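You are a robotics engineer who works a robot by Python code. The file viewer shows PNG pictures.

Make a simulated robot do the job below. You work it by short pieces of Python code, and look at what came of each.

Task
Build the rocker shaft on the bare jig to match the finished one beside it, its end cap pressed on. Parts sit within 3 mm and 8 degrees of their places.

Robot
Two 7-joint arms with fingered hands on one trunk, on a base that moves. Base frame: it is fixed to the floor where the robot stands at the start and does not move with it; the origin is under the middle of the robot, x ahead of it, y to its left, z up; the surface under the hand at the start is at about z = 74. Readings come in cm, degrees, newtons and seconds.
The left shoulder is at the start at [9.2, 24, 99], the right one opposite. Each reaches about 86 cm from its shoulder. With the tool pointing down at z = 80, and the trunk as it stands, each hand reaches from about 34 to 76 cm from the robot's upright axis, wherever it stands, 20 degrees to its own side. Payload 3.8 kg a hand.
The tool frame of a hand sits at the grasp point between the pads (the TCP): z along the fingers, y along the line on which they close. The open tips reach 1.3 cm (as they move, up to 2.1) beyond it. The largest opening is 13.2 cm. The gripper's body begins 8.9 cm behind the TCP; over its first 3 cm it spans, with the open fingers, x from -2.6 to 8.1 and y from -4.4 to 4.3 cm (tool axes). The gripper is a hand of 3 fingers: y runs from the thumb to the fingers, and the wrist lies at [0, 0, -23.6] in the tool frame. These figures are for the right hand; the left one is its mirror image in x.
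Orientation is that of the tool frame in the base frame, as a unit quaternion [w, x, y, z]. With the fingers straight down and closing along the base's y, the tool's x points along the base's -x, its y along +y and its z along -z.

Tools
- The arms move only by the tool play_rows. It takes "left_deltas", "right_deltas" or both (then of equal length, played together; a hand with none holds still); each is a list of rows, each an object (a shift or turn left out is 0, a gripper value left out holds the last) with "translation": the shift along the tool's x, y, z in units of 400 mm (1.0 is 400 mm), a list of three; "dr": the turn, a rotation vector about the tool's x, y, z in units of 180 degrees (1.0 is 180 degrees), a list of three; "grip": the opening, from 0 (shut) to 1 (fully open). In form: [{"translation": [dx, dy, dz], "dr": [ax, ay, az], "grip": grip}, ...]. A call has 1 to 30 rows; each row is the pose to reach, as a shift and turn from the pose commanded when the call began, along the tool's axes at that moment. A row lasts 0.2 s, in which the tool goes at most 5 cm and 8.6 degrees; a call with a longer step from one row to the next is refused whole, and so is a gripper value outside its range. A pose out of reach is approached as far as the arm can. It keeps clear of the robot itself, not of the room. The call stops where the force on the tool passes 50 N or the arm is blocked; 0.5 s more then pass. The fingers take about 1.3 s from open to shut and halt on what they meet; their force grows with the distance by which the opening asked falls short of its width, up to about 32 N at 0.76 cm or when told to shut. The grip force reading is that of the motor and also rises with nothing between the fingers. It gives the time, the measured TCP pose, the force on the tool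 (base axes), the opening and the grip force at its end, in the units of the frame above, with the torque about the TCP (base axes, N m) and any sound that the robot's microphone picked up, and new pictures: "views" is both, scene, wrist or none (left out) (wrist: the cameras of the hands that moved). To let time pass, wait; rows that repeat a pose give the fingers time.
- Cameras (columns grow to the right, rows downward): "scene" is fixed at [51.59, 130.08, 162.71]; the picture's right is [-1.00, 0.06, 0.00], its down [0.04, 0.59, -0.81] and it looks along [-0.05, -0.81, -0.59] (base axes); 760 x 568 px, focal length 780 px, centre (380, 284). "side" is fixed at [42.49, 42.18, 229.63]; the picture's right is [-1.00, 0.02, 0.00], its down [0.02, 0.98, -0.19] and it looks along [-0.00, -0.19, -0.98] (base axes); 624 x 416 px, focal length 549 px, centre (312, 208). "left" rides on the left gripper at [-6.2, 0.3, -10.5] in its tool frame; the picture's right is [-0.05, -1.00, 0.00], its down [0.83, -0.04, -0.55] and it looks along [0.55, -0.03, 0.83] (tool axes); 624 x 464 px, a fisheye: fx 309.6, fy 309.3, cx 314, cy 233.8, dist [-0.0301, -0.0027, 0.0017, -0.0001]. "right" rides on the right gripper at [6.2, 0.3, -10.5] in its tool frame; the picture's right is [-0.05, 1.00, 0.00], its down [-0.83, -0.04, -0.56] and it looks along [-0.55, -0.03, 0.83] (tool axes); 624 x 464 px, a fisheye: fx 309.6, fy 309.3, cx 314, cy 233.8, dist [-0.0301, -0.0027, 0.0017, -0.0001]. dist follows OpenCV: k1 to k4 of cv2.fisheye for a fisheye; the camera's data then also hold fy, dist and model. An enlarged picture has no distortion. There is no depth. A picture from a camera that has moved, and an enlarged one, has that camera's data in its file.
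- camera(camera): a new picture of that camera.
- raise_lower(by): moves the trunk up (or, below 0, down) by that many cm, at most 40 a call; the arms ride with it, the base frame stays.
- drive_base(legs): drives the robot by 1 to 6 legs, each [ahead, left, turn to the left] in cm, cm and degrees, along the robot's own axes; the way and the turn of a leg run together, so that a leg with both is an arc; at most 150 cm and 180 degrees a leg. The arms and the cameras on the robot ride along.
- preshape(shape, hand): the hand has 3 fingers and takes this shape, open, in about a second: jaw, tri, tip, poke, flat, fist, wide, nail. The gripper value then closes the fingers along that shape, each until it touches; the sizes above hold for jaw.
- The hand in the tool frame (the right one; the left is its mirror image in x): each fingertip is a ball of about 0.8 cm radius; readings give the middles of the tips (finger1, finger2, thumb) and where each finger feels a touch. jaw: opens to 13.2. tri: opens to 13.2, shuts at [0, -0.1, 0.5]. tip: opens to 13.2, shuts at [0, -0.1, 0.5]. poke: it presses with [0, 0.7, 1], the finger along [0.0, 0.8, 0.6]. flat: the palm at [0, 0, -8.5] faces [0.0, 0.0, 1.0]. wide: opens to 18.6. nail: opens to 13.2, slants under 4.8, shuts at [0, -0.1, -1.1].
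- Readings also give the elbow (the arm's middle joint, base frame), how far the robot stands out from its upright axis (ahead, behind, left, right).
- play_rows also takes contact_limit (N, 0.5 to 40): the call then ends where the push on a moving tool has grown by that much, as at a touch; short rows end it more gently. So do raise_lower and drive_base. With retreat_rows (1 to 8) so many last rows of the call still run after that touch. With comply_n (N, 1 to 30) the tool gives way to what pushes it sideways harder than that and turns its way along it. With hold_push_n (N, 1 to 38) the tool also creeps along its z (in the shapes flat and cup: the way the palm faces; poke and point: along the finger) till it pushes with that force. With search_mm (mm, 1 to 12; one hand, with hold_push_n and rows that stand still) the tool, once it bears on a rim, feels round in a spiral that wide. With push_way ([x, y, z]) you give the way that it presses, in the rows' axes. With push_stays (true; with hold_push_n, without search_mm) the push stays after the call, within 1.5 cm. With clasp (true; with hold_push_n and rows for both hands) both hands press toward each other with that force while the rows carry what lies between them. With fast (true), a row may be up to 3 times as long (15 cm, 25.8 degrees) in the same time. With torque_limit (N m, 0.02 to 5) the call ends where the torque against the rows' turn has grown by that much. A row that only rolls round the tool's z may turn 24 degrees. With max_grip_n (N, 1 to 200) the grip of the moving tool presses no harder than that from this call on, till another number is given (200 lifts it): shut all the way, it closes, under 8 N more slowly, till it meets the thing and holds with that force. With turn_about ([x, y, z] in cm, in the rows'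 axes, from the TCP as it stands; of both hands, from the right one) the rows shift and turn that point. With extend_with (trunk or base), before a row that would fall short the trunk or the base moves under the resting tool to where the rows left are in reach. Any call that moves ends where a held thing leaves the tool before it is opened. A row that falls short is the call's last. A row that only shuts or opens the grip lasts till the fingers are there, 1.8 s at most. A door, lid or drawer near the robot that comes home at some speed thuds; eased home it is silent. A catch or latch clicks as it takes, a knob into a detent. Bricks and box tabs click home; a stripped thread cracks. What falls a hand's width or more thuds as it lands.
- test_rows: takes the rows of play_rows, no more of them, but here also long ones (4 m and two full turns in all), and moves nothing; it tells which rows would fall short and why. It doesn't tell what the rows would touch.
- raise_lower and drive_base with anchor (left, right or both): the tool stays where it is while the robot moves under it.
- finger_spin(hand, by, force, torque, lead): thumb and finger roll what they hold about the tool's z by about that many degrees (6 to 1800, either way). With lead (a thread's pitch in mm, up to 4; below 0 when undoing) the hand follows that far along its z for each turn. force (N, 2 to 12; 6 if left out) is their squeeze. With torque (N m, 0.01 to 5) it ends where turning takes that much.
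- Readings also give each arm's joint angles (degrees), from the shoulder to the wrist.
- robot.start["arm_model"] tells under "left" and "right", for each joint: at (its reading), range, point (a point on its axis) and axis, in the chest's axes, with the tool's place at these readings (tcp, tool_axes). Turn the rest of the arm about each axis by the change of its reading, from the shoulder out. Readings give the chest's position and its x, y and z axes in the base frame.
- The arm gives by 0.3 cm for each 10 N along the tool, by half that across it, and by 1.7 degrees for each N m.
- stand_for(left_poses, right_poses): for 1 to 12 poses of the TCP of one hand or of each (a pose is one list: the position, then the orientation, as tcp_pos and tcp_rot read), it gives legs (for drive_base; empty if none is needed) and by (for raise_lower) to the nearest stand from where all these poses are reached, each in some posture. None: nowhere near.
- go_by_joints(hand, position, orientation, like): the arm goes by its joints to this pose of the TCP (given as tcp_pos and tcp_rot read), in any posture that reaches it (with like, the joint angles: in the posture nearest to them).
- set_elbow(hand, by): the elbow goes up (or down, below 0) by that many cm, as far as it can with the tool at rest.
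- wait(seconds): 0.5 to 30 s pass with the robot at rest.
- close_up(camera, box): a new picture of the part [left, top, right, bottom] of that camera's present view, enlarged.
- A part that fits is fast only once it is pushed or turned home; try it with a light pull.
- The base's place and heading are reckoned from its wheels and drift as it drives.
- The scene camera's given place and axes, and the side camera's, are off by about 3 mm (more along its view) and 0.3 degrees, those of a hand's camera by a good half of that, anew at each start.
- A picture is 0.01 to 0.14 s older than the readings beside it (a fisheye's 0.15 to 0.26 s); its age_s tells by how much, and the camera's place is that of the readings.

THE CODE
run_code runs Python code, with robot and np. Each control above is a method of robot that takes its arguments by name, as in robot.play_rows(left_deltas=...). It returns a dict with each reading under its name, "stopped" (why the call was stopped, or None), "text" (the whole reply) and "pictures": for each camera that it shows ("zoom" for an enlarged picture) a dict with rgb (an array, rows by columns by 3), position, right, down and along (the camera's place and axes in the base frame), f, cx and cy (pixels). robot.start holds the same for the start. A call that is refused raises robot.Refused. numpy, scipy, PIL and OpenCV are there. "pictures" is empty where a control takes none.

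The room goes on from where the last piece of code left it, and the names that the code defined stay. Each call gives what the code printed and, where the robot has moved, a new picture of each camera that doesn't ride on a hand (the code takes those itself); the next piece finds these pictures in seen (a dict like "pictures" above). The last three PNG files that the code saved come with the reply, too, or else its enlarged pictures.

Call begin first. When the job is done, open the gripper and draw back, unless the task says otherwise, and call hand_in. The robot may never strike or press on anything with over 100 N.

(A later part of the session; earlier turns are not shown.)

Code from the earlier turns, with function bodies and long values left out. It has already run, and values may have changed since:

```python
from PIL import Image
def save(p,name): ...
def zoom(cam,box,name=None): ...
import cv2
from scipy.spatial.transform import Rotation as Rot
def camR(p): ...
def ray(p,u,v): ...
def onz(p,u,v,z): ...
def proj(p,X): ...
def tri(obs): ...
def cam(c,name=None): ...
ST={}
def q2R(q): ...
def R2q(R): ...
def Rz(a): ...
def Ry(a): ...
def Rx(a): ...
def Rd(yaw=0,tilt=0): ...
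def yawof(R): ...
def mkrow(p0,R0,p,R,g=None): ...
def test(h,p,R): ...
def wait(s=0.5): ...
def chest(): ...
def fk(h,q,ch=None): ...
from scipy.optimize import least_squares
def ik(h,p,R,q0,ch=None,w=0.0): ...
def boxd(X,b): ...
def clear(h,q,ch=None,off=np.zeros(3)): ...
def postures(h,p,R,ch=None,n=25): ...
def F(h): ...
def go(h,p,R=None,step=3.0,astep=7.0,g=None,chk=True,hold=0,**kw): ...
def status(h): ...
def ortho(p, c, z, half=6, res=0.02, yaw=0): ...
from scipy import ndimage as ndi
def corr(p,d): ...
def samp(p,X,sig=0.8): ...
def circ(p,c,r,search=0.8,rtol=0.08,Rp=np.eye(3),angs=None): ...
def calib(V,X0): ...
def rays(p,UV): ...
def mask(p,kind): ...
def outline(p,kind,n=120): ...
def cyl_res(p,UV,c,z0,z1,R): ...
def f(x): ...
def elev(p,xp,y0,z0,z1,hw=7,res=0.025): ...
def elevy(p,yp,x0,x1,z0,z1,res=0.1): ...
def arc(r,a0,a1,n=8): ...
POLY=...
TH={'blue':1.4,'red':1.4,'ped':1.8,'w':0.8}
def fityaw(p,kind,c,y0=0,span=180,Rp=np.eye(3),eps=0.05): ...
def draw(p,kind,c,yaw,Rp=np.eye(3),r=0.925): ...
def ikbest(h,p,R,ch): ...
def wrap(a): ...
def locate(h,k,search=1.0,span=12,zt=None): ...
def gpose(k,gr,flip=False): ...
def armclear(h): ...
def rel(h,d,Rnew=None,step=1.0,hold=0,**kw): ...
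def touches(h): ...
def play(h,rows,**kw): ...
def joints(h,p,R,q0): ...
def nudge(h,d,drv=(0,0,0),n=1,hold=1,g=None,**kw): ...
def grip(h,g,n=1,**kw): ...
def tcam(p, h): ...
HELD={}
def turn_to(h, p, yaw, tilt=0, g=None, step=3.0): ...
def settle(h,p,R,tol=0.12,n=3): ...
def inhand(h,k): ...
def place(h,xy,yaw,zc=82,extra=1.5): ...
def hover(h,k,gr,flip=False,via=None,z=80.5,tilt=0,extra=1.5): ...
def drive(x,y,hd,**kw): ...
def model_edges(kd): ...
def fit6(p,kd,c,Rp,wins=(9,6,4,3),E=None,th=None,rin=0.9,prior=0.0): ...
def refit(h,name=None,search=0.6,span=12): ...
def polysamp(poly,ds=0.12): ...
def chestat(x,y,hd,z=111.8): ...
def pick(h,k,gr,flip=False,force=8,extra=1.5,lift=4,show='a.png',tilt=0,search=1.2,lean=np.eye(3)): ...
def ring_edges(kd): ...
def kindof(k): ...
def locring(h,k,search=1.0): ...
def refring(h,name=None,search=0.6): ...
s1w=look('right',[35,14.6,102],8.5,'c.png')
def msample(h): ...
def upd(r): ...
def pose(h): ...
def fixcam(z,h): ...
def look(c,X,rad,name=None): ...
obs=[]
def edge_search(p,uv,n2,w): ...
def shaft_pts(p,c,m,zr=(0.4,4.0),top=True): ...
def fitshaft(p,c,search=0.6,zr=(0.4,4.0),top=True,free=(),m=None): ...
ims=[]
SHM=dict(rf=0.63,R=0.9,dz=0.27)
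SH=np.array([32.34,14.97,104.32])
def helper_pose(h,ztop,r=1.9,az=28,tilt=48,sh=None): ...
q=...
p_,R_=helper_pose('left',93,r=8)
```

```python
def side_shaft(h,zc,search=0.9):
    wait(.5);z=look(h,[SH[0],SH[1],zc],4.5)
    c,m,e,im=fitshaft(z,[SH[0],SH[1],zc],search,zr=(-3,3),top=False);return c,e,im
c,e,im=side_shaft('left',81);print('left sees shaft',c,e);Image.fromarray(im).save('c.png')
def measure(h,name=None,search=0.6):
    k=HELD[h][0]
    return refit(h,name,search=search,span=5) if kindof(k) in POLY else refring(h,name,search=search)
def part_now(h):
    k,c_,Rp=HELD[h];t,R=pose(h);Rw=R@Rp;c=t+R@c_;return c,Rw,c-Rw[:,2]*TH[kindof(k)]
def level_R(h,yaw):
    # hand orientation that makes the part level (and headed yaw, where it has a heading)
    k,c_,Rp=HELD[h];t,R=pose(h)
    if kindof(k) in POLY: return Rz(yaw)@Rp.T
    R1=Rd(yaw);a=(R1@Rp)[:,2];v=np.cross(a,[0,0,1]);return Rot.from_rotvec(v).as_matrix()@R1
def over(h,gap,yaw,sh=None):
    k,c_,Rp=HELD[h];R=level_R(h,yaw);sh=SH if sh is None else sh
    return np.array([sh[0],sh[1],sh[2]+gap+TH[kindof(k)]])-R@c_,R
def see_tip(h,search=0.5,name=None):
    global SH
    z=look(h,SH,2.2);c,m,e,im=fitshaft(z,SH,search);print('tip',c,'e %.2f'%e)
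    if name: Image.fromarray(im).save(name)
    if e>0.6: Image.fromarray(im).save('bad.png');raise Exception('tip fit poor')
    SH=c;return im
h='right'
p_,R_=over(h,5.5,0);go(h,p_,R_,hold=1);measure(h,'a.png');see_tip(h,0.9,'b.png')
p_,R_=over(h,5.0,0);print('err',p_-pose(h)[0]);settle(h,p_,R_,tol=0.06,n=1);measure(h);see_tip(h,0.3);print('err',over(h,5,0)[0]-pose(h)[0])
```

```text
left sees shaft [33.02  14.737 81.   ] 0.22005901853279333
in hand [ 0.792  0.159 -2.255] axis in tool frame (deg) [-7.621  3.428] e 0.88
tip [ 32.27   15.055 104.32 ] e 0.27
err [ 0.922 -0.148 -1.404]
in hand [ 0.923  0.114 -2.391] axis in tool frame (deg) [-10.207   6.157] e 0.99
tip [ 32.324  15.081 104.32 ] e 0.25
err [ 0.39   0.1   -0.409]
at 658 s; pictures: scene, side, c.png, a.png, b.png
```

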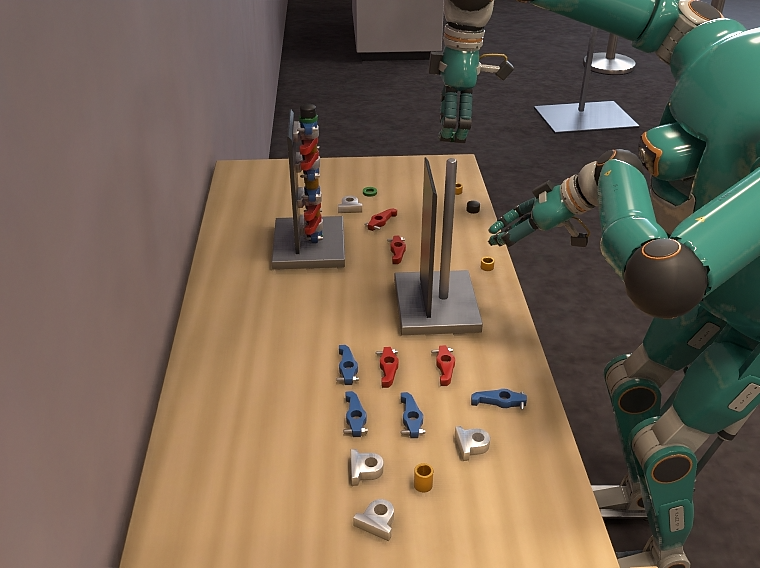

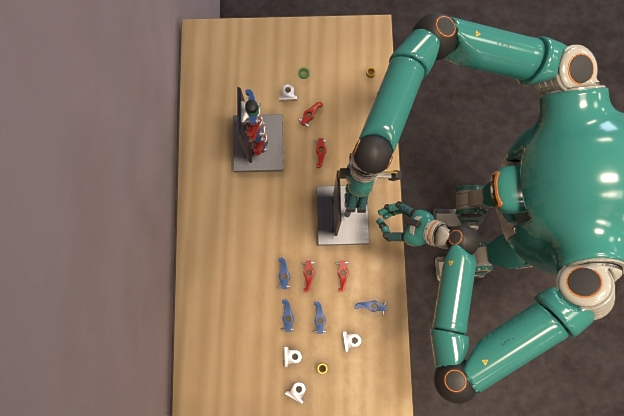

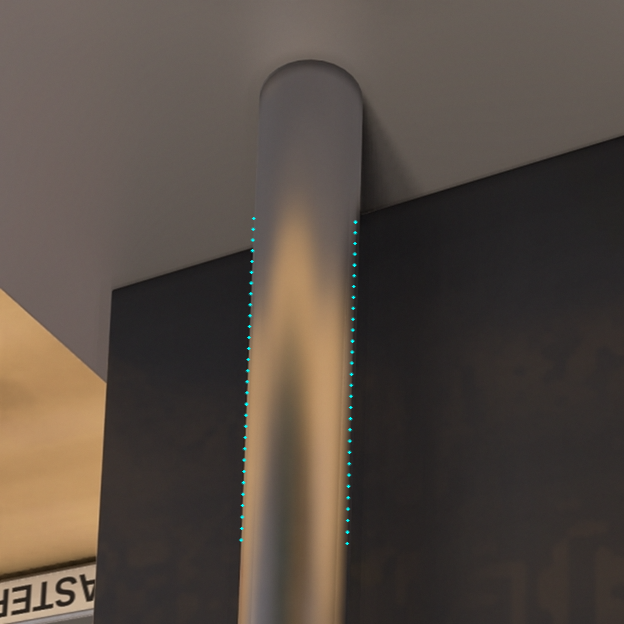

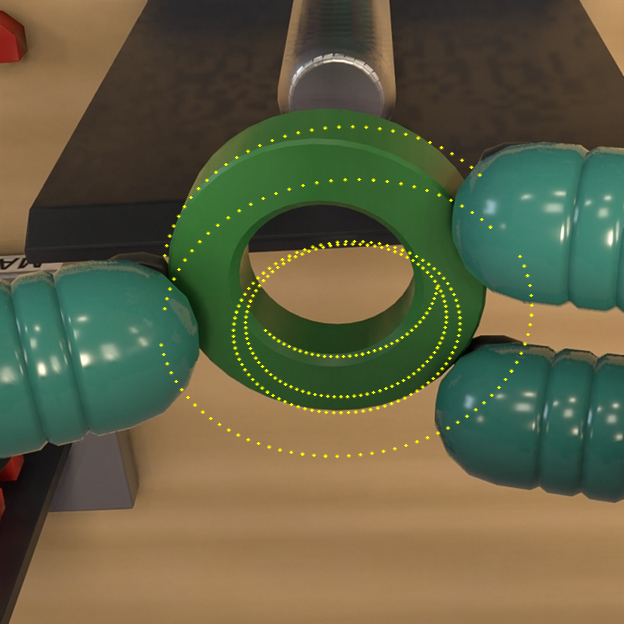

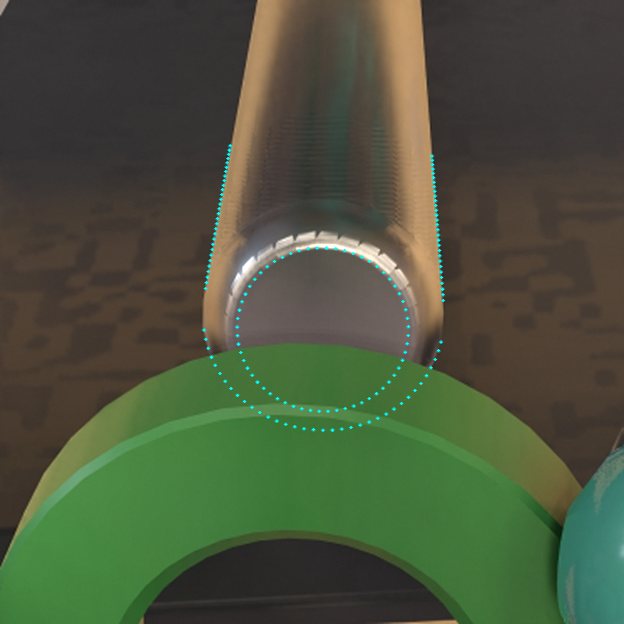

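```python
def visible(E,o,rin=0.9):
    Xs=[];Ns=[]
    for X,N,t in E:
        v=o-X
        if t==0: m=np.ones(len(X),bool)
        elif t==1: m=(N*v).sum(1)/np.linalg.norm(v,axis=1)>0.12
        elif t==2: Q=X+v*(-X[:,2]/v[:,2])[:,None];m=np.linalg.norm(Q[:,:2],axis=1)<rin-0.05
        else: m=(N*v).sum(1)<0
        Xs.append(X[m]);Ns.append(N[m])
    return np.vstack(Xs),np.vstack(Ns)
def coarse(p,E,c,Rp,search=0.6,dzs=(-0.2,0,0.2),yaws=(0,)):
    G=np.sqrt(ndi.gaussian_filter(p['rgb'].astype(np.float32),(1.2,1.2,0))+4);H,W=G.shape[:2]
    def at(q): return G[np.clip(q[...,1].astype(int),0,H-1),np.clip(q[...,0].astype(int),0,W-1)]
    best=(-1,);g=np.arange(-search,search+.001,0.04);D=np.stack(np.meshgrid(g,g,dzs),-1).reshape(-1,3)@Rp.T
    for y in yaws:
        R2=Rp@Rz(y);X,N=visible(E,R2.T@(np.array(p['position'])-c));X=X[::2];N=N[::2];T=np.cross([0,0,1],N)
        uv=proj(p,c+X@R2.T);tg=proj(p,c+(X+T*.01)@R2.T)-uv;tg/=np.linalg.norm(tg,axis=1)[:,None];n2=np.c_[tg[:,1],-tg[:,0]]
        U=proj(p,(c+D[:,None]+(X@R2.T)[None]).reshape(-1,3)).reshape(len(D),-1,2)
        s=np.sqrt(np.linalg.norm(at(U+2.5*n2)-at(U-2.5*n2),axis=-1)).mean(1)
        if s.max()>best[0]: best=(s.max(),c+D[s.argmax()],R2)
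    return best[1],best[2]
def edges_of(kd): return model_edges(kd) if kd in POLY else ring_edges(kd)
def measure(h,name=None,search=0.5,span=0,quiet=False):
    k,c_,Rp=HELD[h];kd=kindof(k);wait(.5);t,R=pose(h)
    z=look(h,t+R@c_,{'ped':4.5,'red':6,'blue':6}.get(kd,3.0));t,R=pose(h);E=edges_of(kd)
    c,Rw=coarse(z,E,t+R@c_,R@Rp,search,yaws=np.arange(-span,span+.1,1.5) if span else (0,))
    c,Rw,e,im=fit6(z,kd,c,Rw,E=E,wins=(6,5,4,3));c,Rw,e,im=fit6(z,kd,c,Rw,E=E,wins=(4,3))
    cn=R.T@(c-t);Rn=R.T@Rw
    print('in hand',cn,'axis',np.degrees(Rn[:2,2]).round(1),'yaw rel %.1f'%wrap(np.degrees(np.arctan2(Rw[1,0],Rw[0,0]))-yawof(R)),'e %.2f'%e)
    if name: Image.fromarray(im).save(name)
    if e>0.75 or abs(cn[2]-c_[2])>0.6: Image.fromarray(im).save('bad.png');raise Exception('poor in-hand fit')
    HELD[h]=(k,cn,Rn);return im
def refit(h,name=None,search=0.8,span=12): return measure(h,name,search,span)
HELD[h]=('wA',np.array([0.15,-0.15,-1.15]),np.diag([-1.,1,-1]))
p_,R_=over(h,6.5,0);go(h,p_,R_,hold=1);measure(h,'a.png');measure(h);see_tip(h,0.5,'b.png');print('err',over(h,6.5,0)[0]-pose(h)[0])
```

```text
in hand [ 0.272 -0.145 -0.561] axis [-0.4 -5. ] yaw rel -4.5 e 0.50
in hand [ 0.26  -0.104 -0.539] axis [-2.2 -4.6] yaw rel -4.3 e 0.56
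tip [ 32.32  15.08 104.32] e 0.28
err [ 0.129 -0.099  0.686]
at 660 s; pictures: scene, side, a.png, b.png
```

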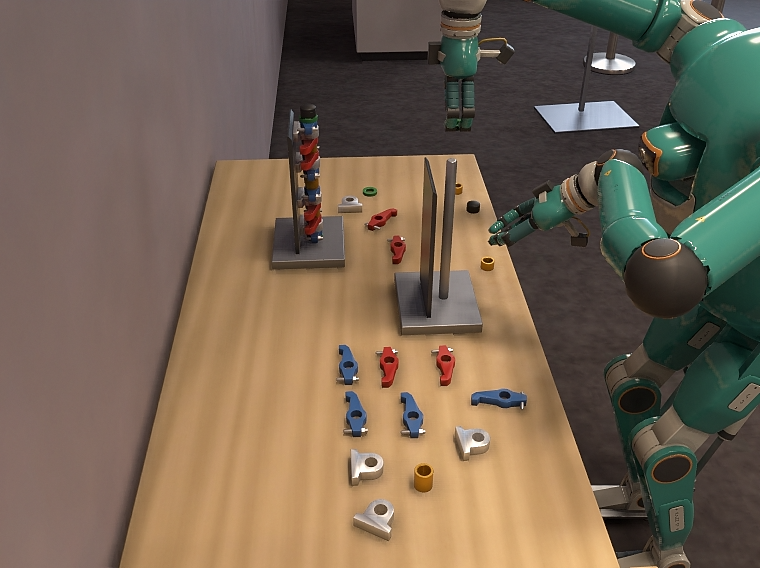

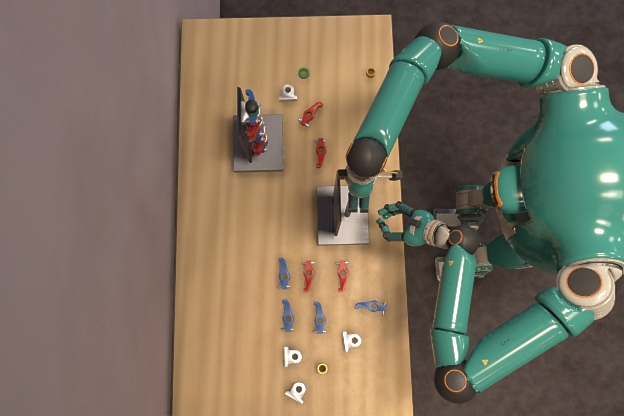

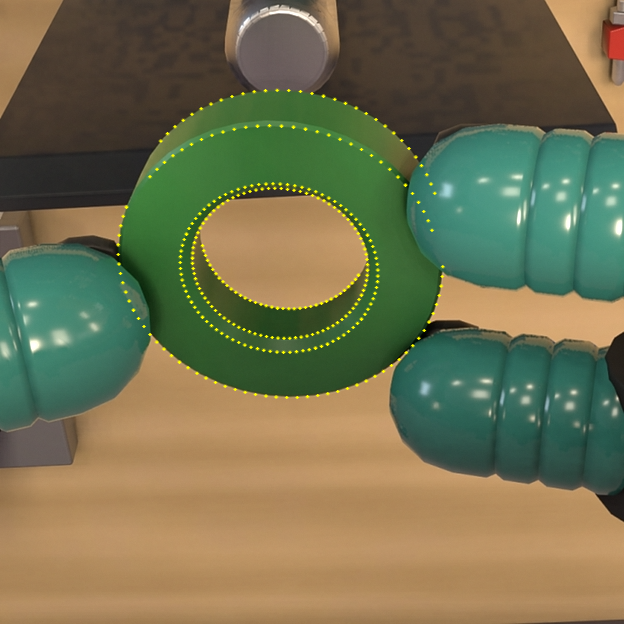

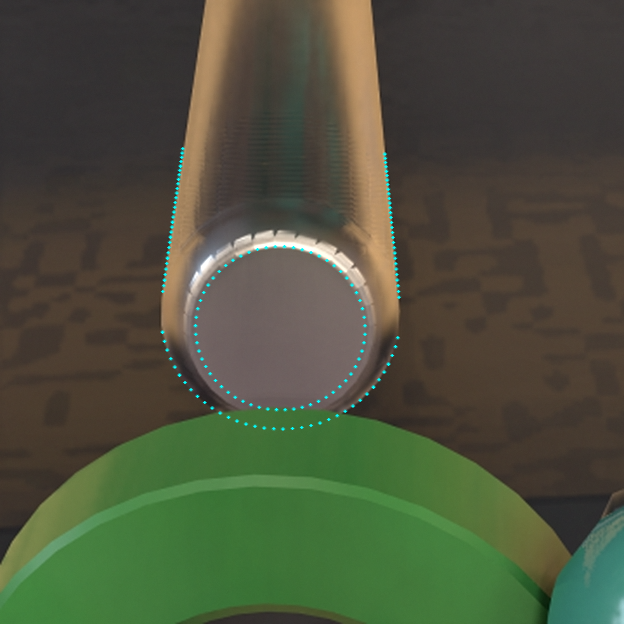

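```python
status('right');print(ST['right_fingertips'],ST.get('right_touch'))
c=part_now('right')[0]
look('scene',c,4.5,'a.png')
p=cam('left','b.png');print(proj(p,c))
```

```text
right [ 32.471  15.239 110.398] yaw 0.11 z [ 0.002  0.002 -1.   ] F [-0.34 -0.26 -0.46] w 2.32 gf 5.3 q [123.2, 34.3, -74.0, 68.9, 106.9, -100.5, -26.6]
[[1.2, 1.93, -1.03], [-1.17, 1.8, -1.13], [0.02, -2.29, -1.13]] [[0.71, 1.5, -0.27], [-0.7, 1.28, -0.32], [0.02, -1.82, -0.28]]
[[307.009 484.332]]
at 660 s; pictures: a.png, b.png
```

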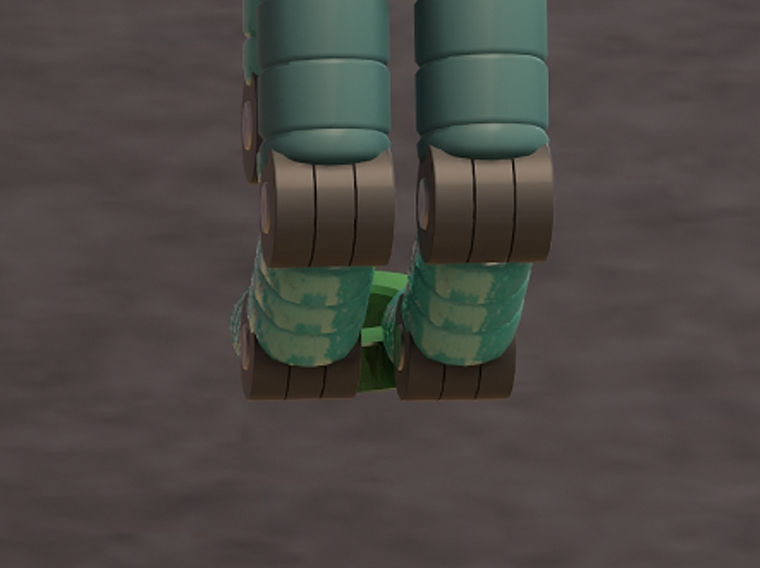

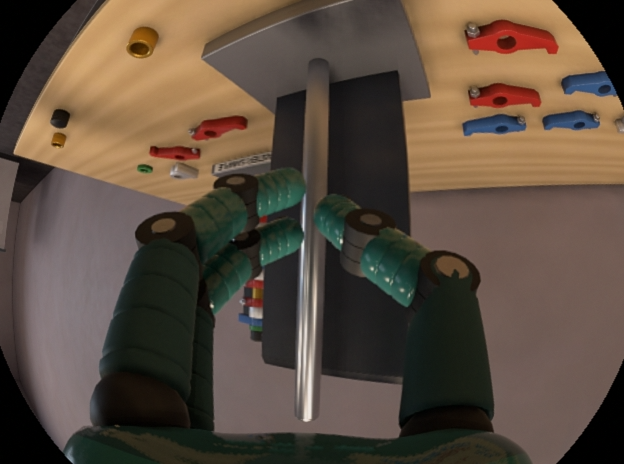

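```python
def align(h,yaw,gap=6.0,tol=0.07,n=4,names=('a.png','b.png')):
    for i in range(n):
        p_,R_=over(h,gap,yaw);t,R=pose(h)
        rv=np.degrees(Rot.from_matrix(R_@R.T).as_rotvec());d=p_-t
        nudge(h,d,rv,n=int(max(np.linalg.norm(d)/1.5,np.linalg.norm(rv)/4))+1,hold=1)
        measure(h,names[0],search=0.3);see_tip(h,0.4,names[1])
        c,Rw,b=part_now(h);e=SH[:2]-b[:2];tl=np.degrees(Rw[:2,2]);print('  off',e,'tilt',tl.round(1),'yaw %.1f'%np.degrees(np.arctan2(Rw[1,0],Rw[0,0])))
        if np.linalg.norm(e)<0.15 and np.linalg.norm(tl)<1.2: break
def approach(h,gap=0.6):
    c,Rw,b=part_now(h);d=SH+[0,0,gap]-b;nudge(h,d,n=6,hold=1);measure(h,'a.png',search=0.2)
    z=look(h,SH-[0,0,4.5],3.5);c2,m,e,im=fitshaft(z,SH,0.3,zr=(2.5,7.5),top=False);Image.fromarray(im).save('b.png')
    c,Rw,b=part_now(h);print('at gap %.2f: off by tip'%(b[2]-SH[2]),SH[:2]-b[:2],'by sides',c2[:2]-b[:2],'e %.2f'%e)
    return SH[:2]-b[:2],c2[:2]-b[:2]
align(h,0,6.5);o1,o2=approach(h)
```

```text
in hand [ 0.264 -0.1   -0.552] axis [-2.4 -4.6] yaw rel -4.2 e 0.62
tip [ 32.39   15.033 104.32 ] e 0.73
Traceback (most recent call last):
  File "code66", line 15, in <module>
    align(h,0,6.5);o1,o2=approach(h)
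    ~~~~~^^^^^^^^^
  File "code66", line 7, in align
    measure(h,names[0],search=0.3);see_tip(h,0.4,names[1])
                                   ~~~~~~~^^^^^^^^^^^^^^^^
  File "code63", line 23, in see_tip
    if e>0.6: Image.fromarray(im).save('bad.png');raise Exception('tip fit poor')
                                                  ^^^^^^^^^^^^^^^^^^^^^^^^^^^^^^^
Exception: tip fit poor
at 661 s; pictures: scene, side, a.png, b.png, bad.png
```

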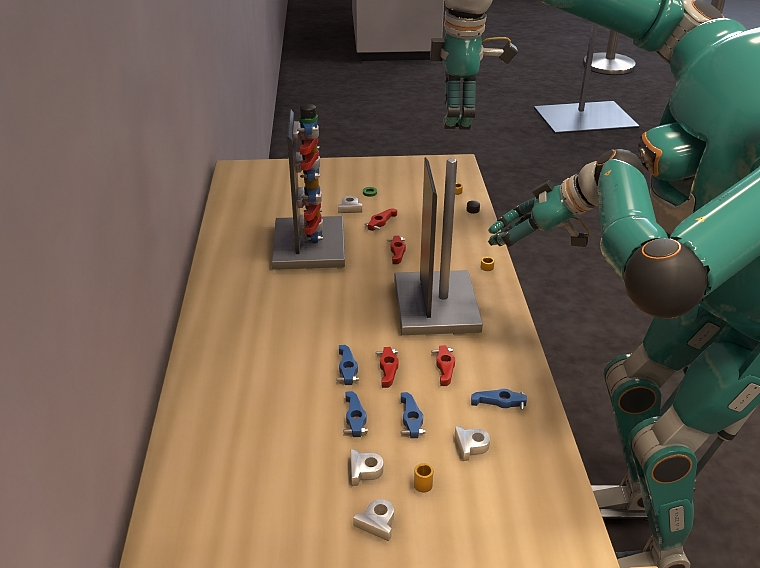

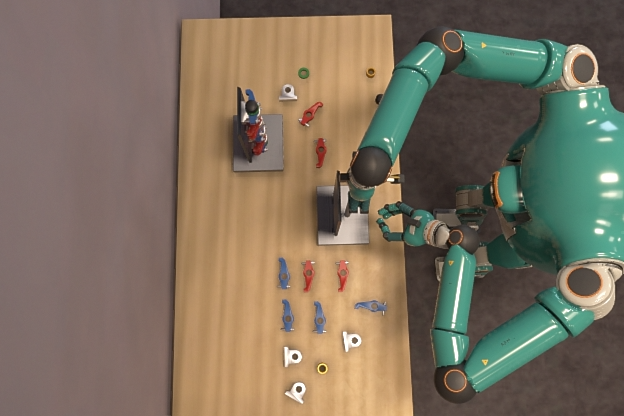

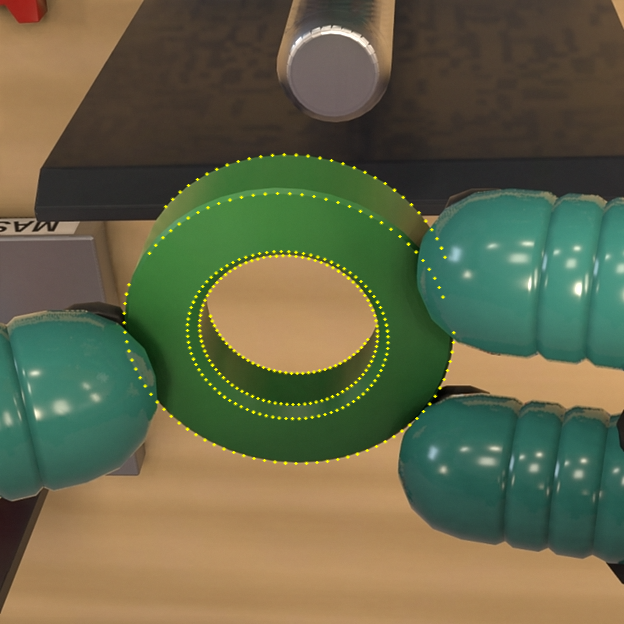

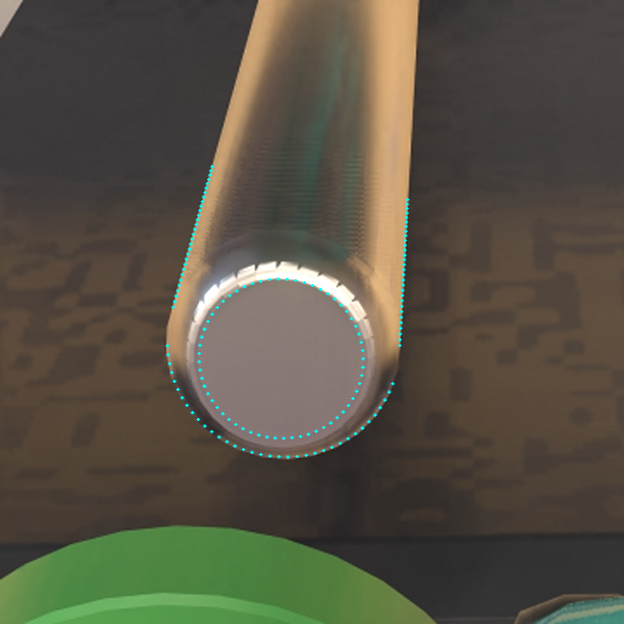

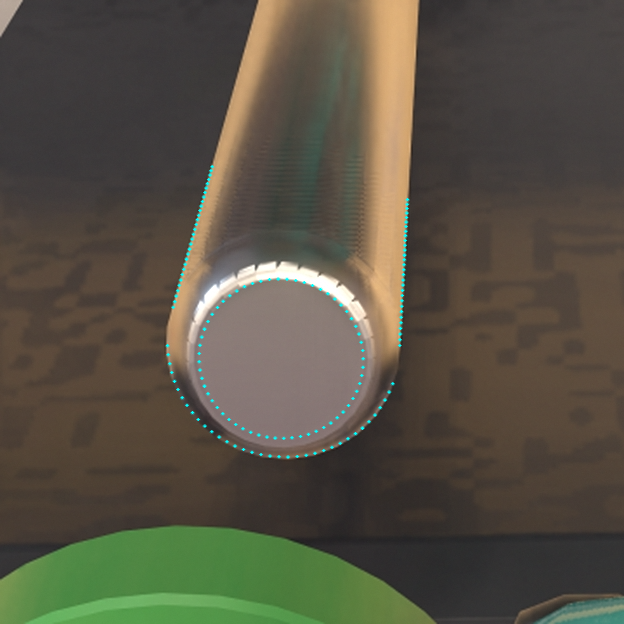

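```python
def see_tip(h,search=0.5,name=None):
    global SH
    z=look(h,SH,2.2);c,m,e,im=fitshaft(z,SH,search);print('tip',c,'e %.2f'%e)
    if name: Image.fromarray(im).save(name)
    if e>1.2: Image.fromarray(im).save('bad.png');raise Exception('tip fit poor')
    SH=c;return im
align(h,0,6.0);o1,o2=approach(h)
```

```text
in hand [ 0.265 -0.1   -0.553] axis [-2.4 -4.5] yaw rel -4.2 e 0.73
tip [ 32.263  14.97  104.32 ] e 0.28
  off [ 0.103 -0.058] tilt [ 0.2 -0.1] yaw -4.6
in hand [ 0.261 -0.098 -0.545] axis [-2.4 -4.4] yaw rel -4.1 e 0.43
at gap 0.56: off by tip [-0.092 -0.044] by sides [-0.008 -0.022] e 0.25
at 664 s; pictures: scene, side, a.png, b.png
```

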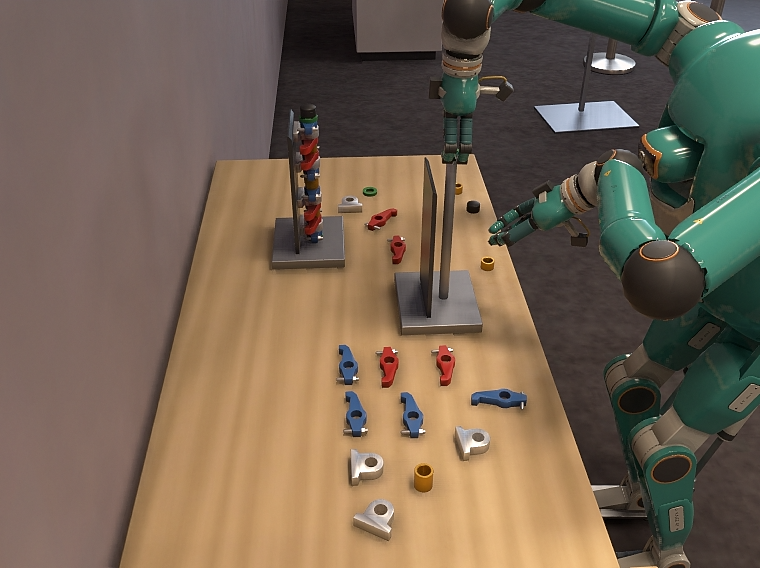

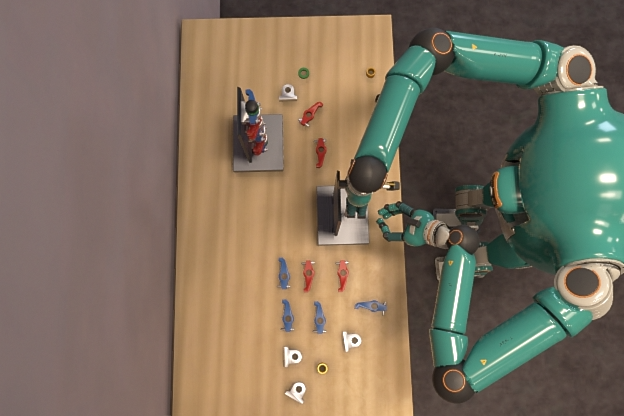

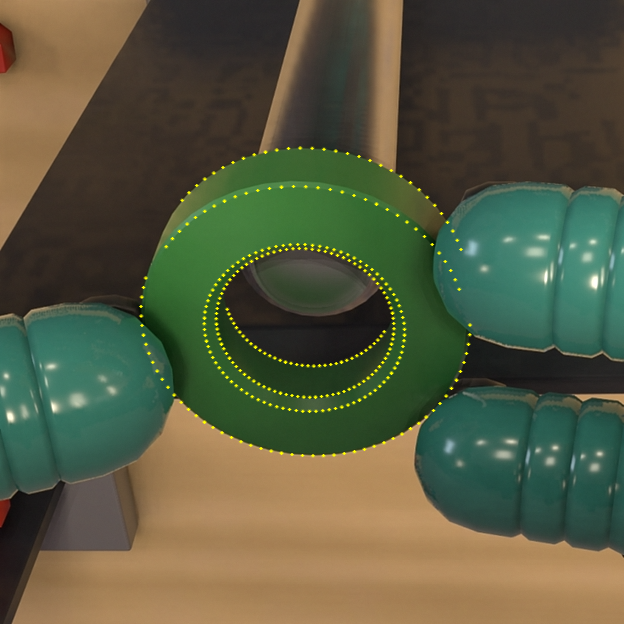

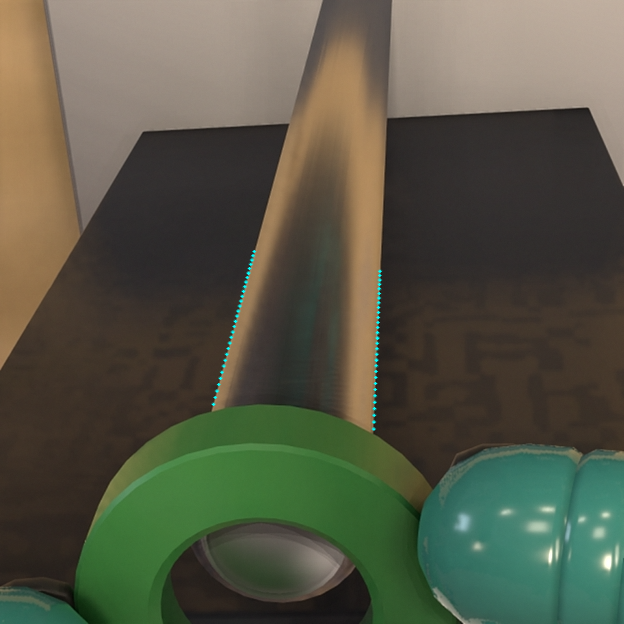

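```python
r=nudge(h,[0,0,-2.4],n=12,hold=0,contact_limit=2.5);wait(.5);status(h);print(ST.get('right_touch'))
p_,R_=helper_pose('left',95,r=3.2);go('left',p_,R_,step=1.5,hold=1);wait(.5)
z=look('left',[SH[0],SH[1],99],6,'a.png');c2,m,e,im=fitshaft(z,[SH[0],SH[1],99],0.4,zr=(-1.5,2.5),top=False);print(c2,e);Image.fromarray(im).save('a.png')
status('left');status('right')
cam('right','b.png');look('scene',[30,15,100],10,'c.png')
```

```text
right [ 32.63  14.99 102.74] yaw -0.43 z [ 0.038 -0.076 -0.996] F [-0.06 -0.2  -0.16] w 2.34 gf 5.3 q [119.6, 33.3, -79.1, 75.5, 101.7, -95.1, -21.8]
[[0.72, 1.55, -0.3], [-0.64, 1.35, -0.31], [-0.07, -1.7, -0.42]]
[33.446 14.35  99.   ] 0.22909228206637838
left [28.548 17.33  93.693] yaw 151.89 z [ 0.655 -0.356 -0.667] F [-0.38  0.33  0.05] w 0.32 gf 0.0 q [84.6, 54.5, -70.9, 133.5, 32.8, -73.4, -13.8]
right [ 32.61  15.02 102.74] yaw -0.43 z [ 0.038 -0.076 -0.996] F [-0.4   0.45 -0.49] w 2.33 gf 4.8 q [119.6, 33.3, -79.1, 75.5, 101.7, -95.1, -21.8]
at 669 s; pictures: scene, side, a.png, b.png, c.png
```

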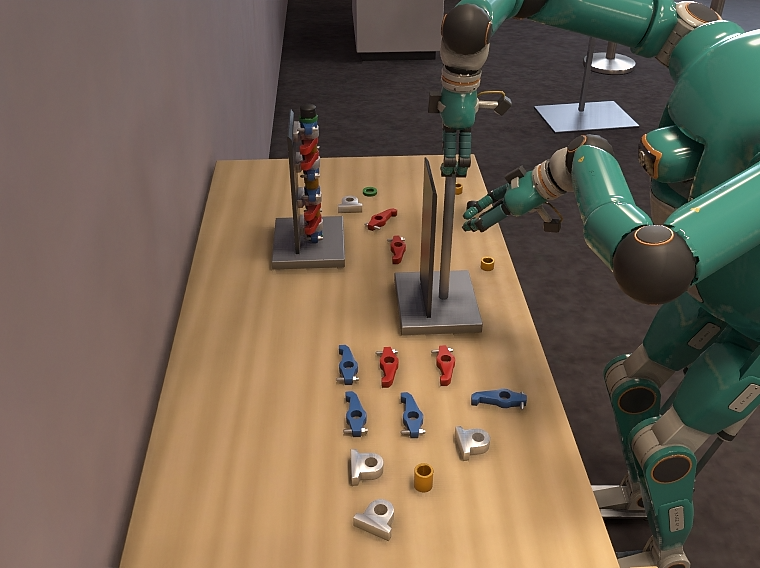

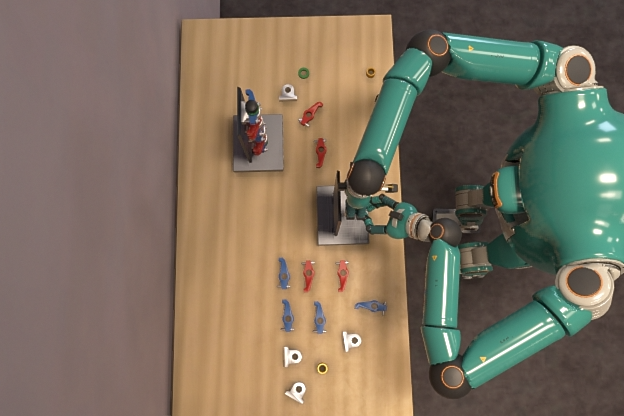

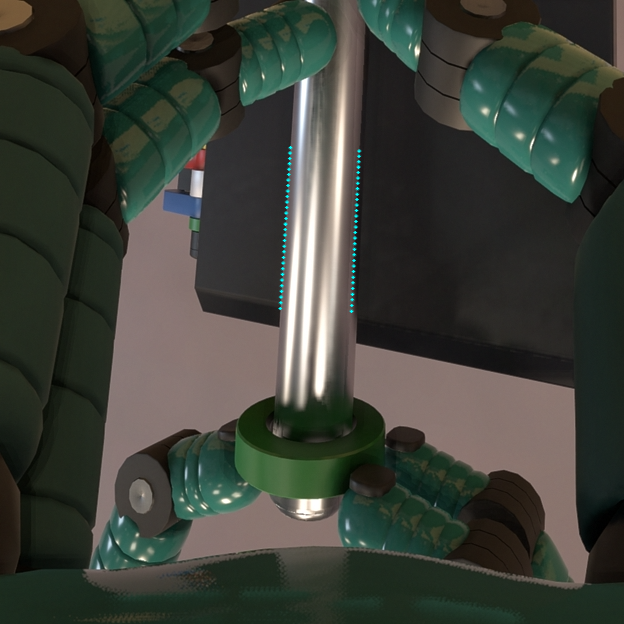

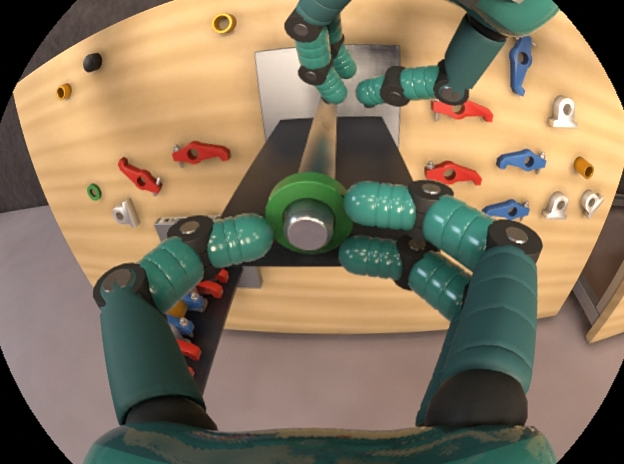

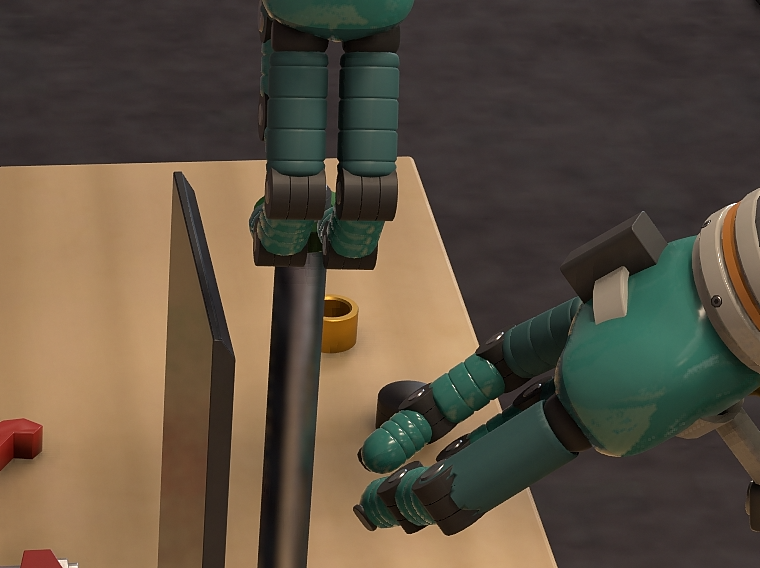

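```python
def tipc(h):
    t,R=pose(h);T=np.array(ST[h+'_fingertips'][:2]);W=t+T@R.T;return W[W[:,2].argmax()]
def feel(h,ztop):
    c=tipc(h);d=np.r_[SH[:2]-c[:2],0];L=np.linalg.norm(d);d/=L
    r=nudge(h,d*(L-1.3),n=int((L-1.3)/0.12)+1,hold=0,contact_limit=2.0);c=tipc(h);print('touch at r',np.linalg.norm(SH[:2]-c[:2]),c,ST.get(h+'_touch'))
    nudge(h,-d*0.2,hold=1);wait(.5);c=tipc(h);print('now r',np.linalg.norm(SH[:2]-c[:2]),F(h))
feel('left',95)
zb=part_now('right')[2][2];print(zb)
r=nudge('right',[0,0,98.2-zb],n=16,hold=0,contact_limit=3.0);wait(.5);status('right')
look('scene',[30,15,98],10,'c.png')
```

```text
STOPPED stopped in row 15 (left hand): the force on the tool changed by as much as was asked; the  [30.08 16.92 93.75] [-1.1  0.3  0.2]
touch at r 1.6757033809236925 [30.679 15.515 94.355] [None, [1.56, 0.86, 1.31], None]
now r 1.9207155617626845 [-0.3  -0.07 -0.32]
102.48018415379084
right [32.69 15.1  98.52] yaw -0.43 z [ 0.038 -0.076 -0.996] F [-0.15  0.46 -0.47] w 2.31 gf 4.8 q [115.6, 32.8, -80.2, 77.8, 98.6, -91.7, -20.3]
at 678 s; pictures: scene, side, c.png
```

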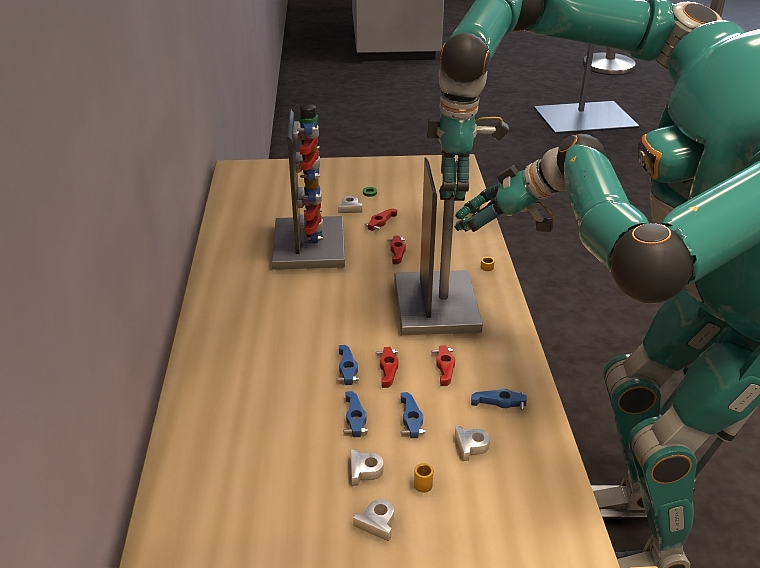

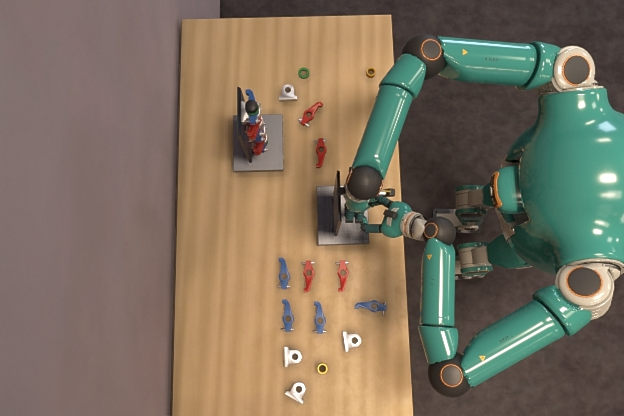

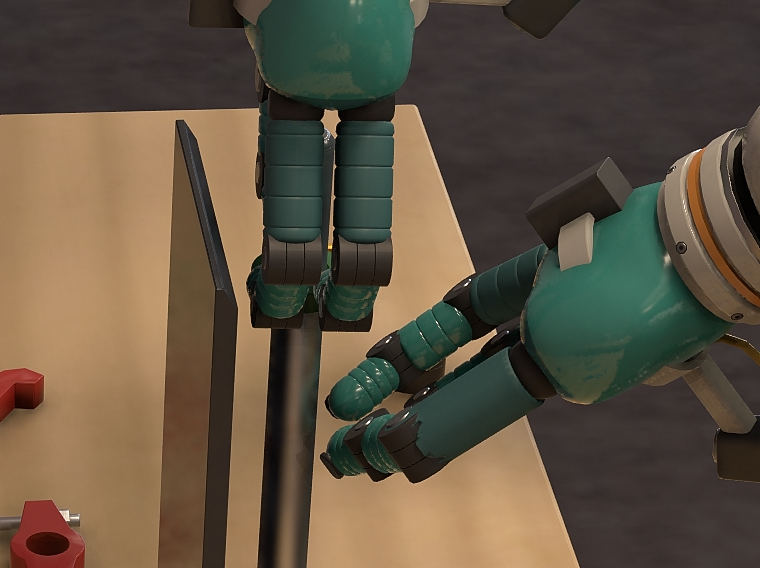

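```python
r=grip('right',4.6/13.2,3);HELD.pop('right')
nudge('right',[0,0,10],n=6);wait(.5)
look('left',tipc('left'),5,'a.png');look('scene',[31,15,95],6,'b.png');print(ST.get('left_touch'),F('left'))
```

```text
[None, [1.79, 0.83, 0.38], None] [-0.92  0.36 -1.19]
at 682 s; pictures: scene, side, a.png, b.png
```

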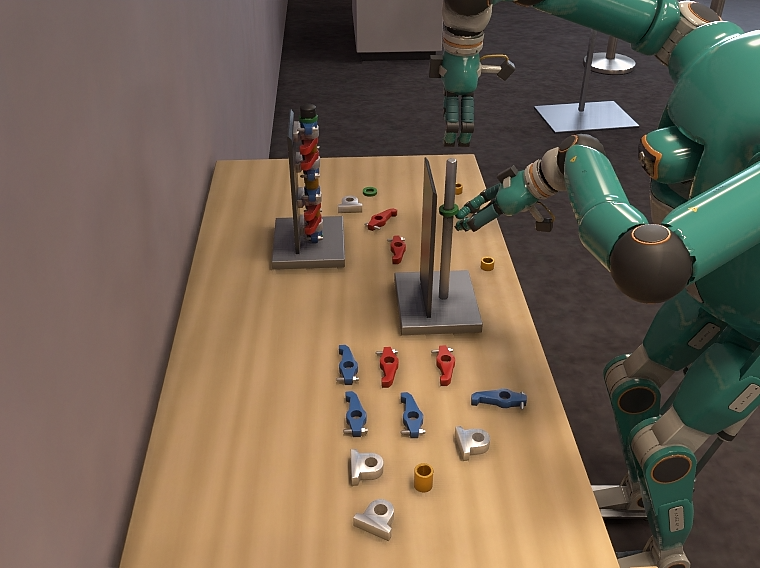

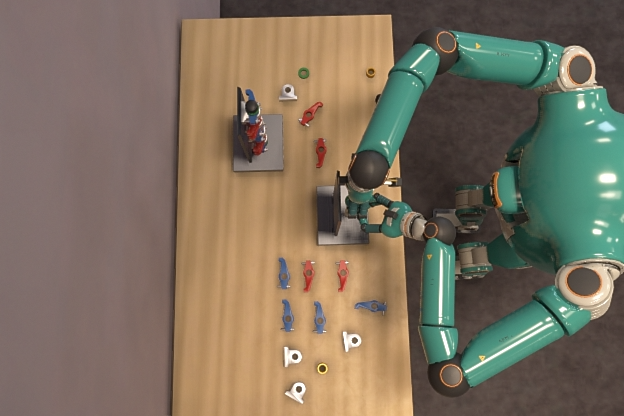

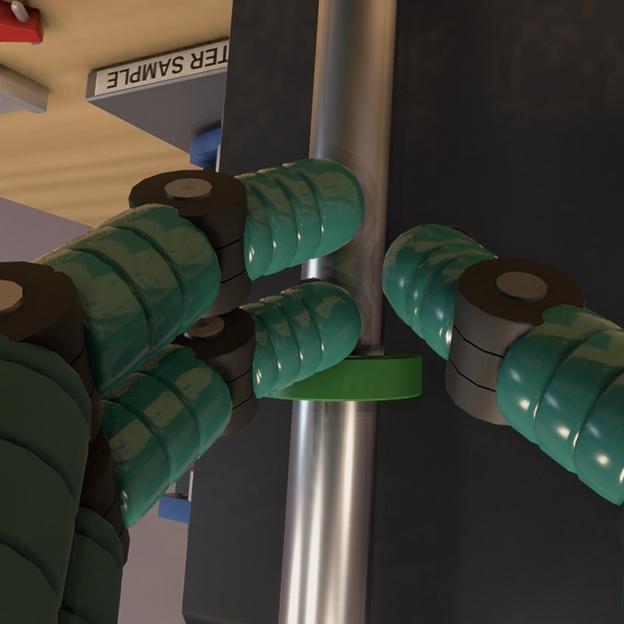

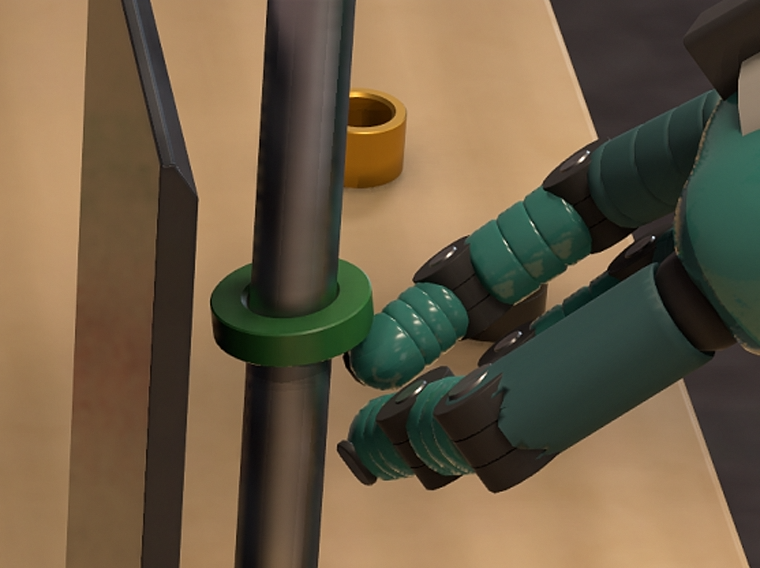

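```python
def ride(h,ztop,r=1.95,back=4.0):
    # lower the supporting fingertip along the shaft, in three legs with a lateral correction
    for i in range(8):
        c=tipc(h);dz=ztop-0.8-c[2]
        if dz>-0.15: break
        dz=max(dz,-5.5);v=c[:2]-SH[:2];L=np.linalg.norm(v);d=np.r_[v/L*(r-L)*0.6,dz]
        rr=nudge(h,d,n=int(-dz/0.4)+1,hold=0,contact_limit=4.0)
        print('  tip',tipc(h),'r %.2f'%np.linalg.norm(tipc(h)[:2]-SH[:2]),ST.get(h+'_touch'))
        if rr['stopped'] and 'left the tool' not in rr['stopped']: raise Exception('touch while riding')
    c=tipc(h);v=c[:2]-SH[:2];v/=np.linalg.norm(v)
    nudge(h,np.r_[v*1.2,0],n=4,hold=1);nudge(h,np.r_[v*(back-1.2),1.0],n=4,hold=1);wait(.5)
ride('left',80.0)
look('scene',[SH[0],SH[1],78],7,'a.png')
```

```text
tip [30.299 15.612 88.685] r 2.07 None
  tip [30.289 15.672 83.055] r 2.10 None
  tip [30.319 15.552 79.295] r 2.03 None
at 694 s; pictures: scene, side, a.png
```

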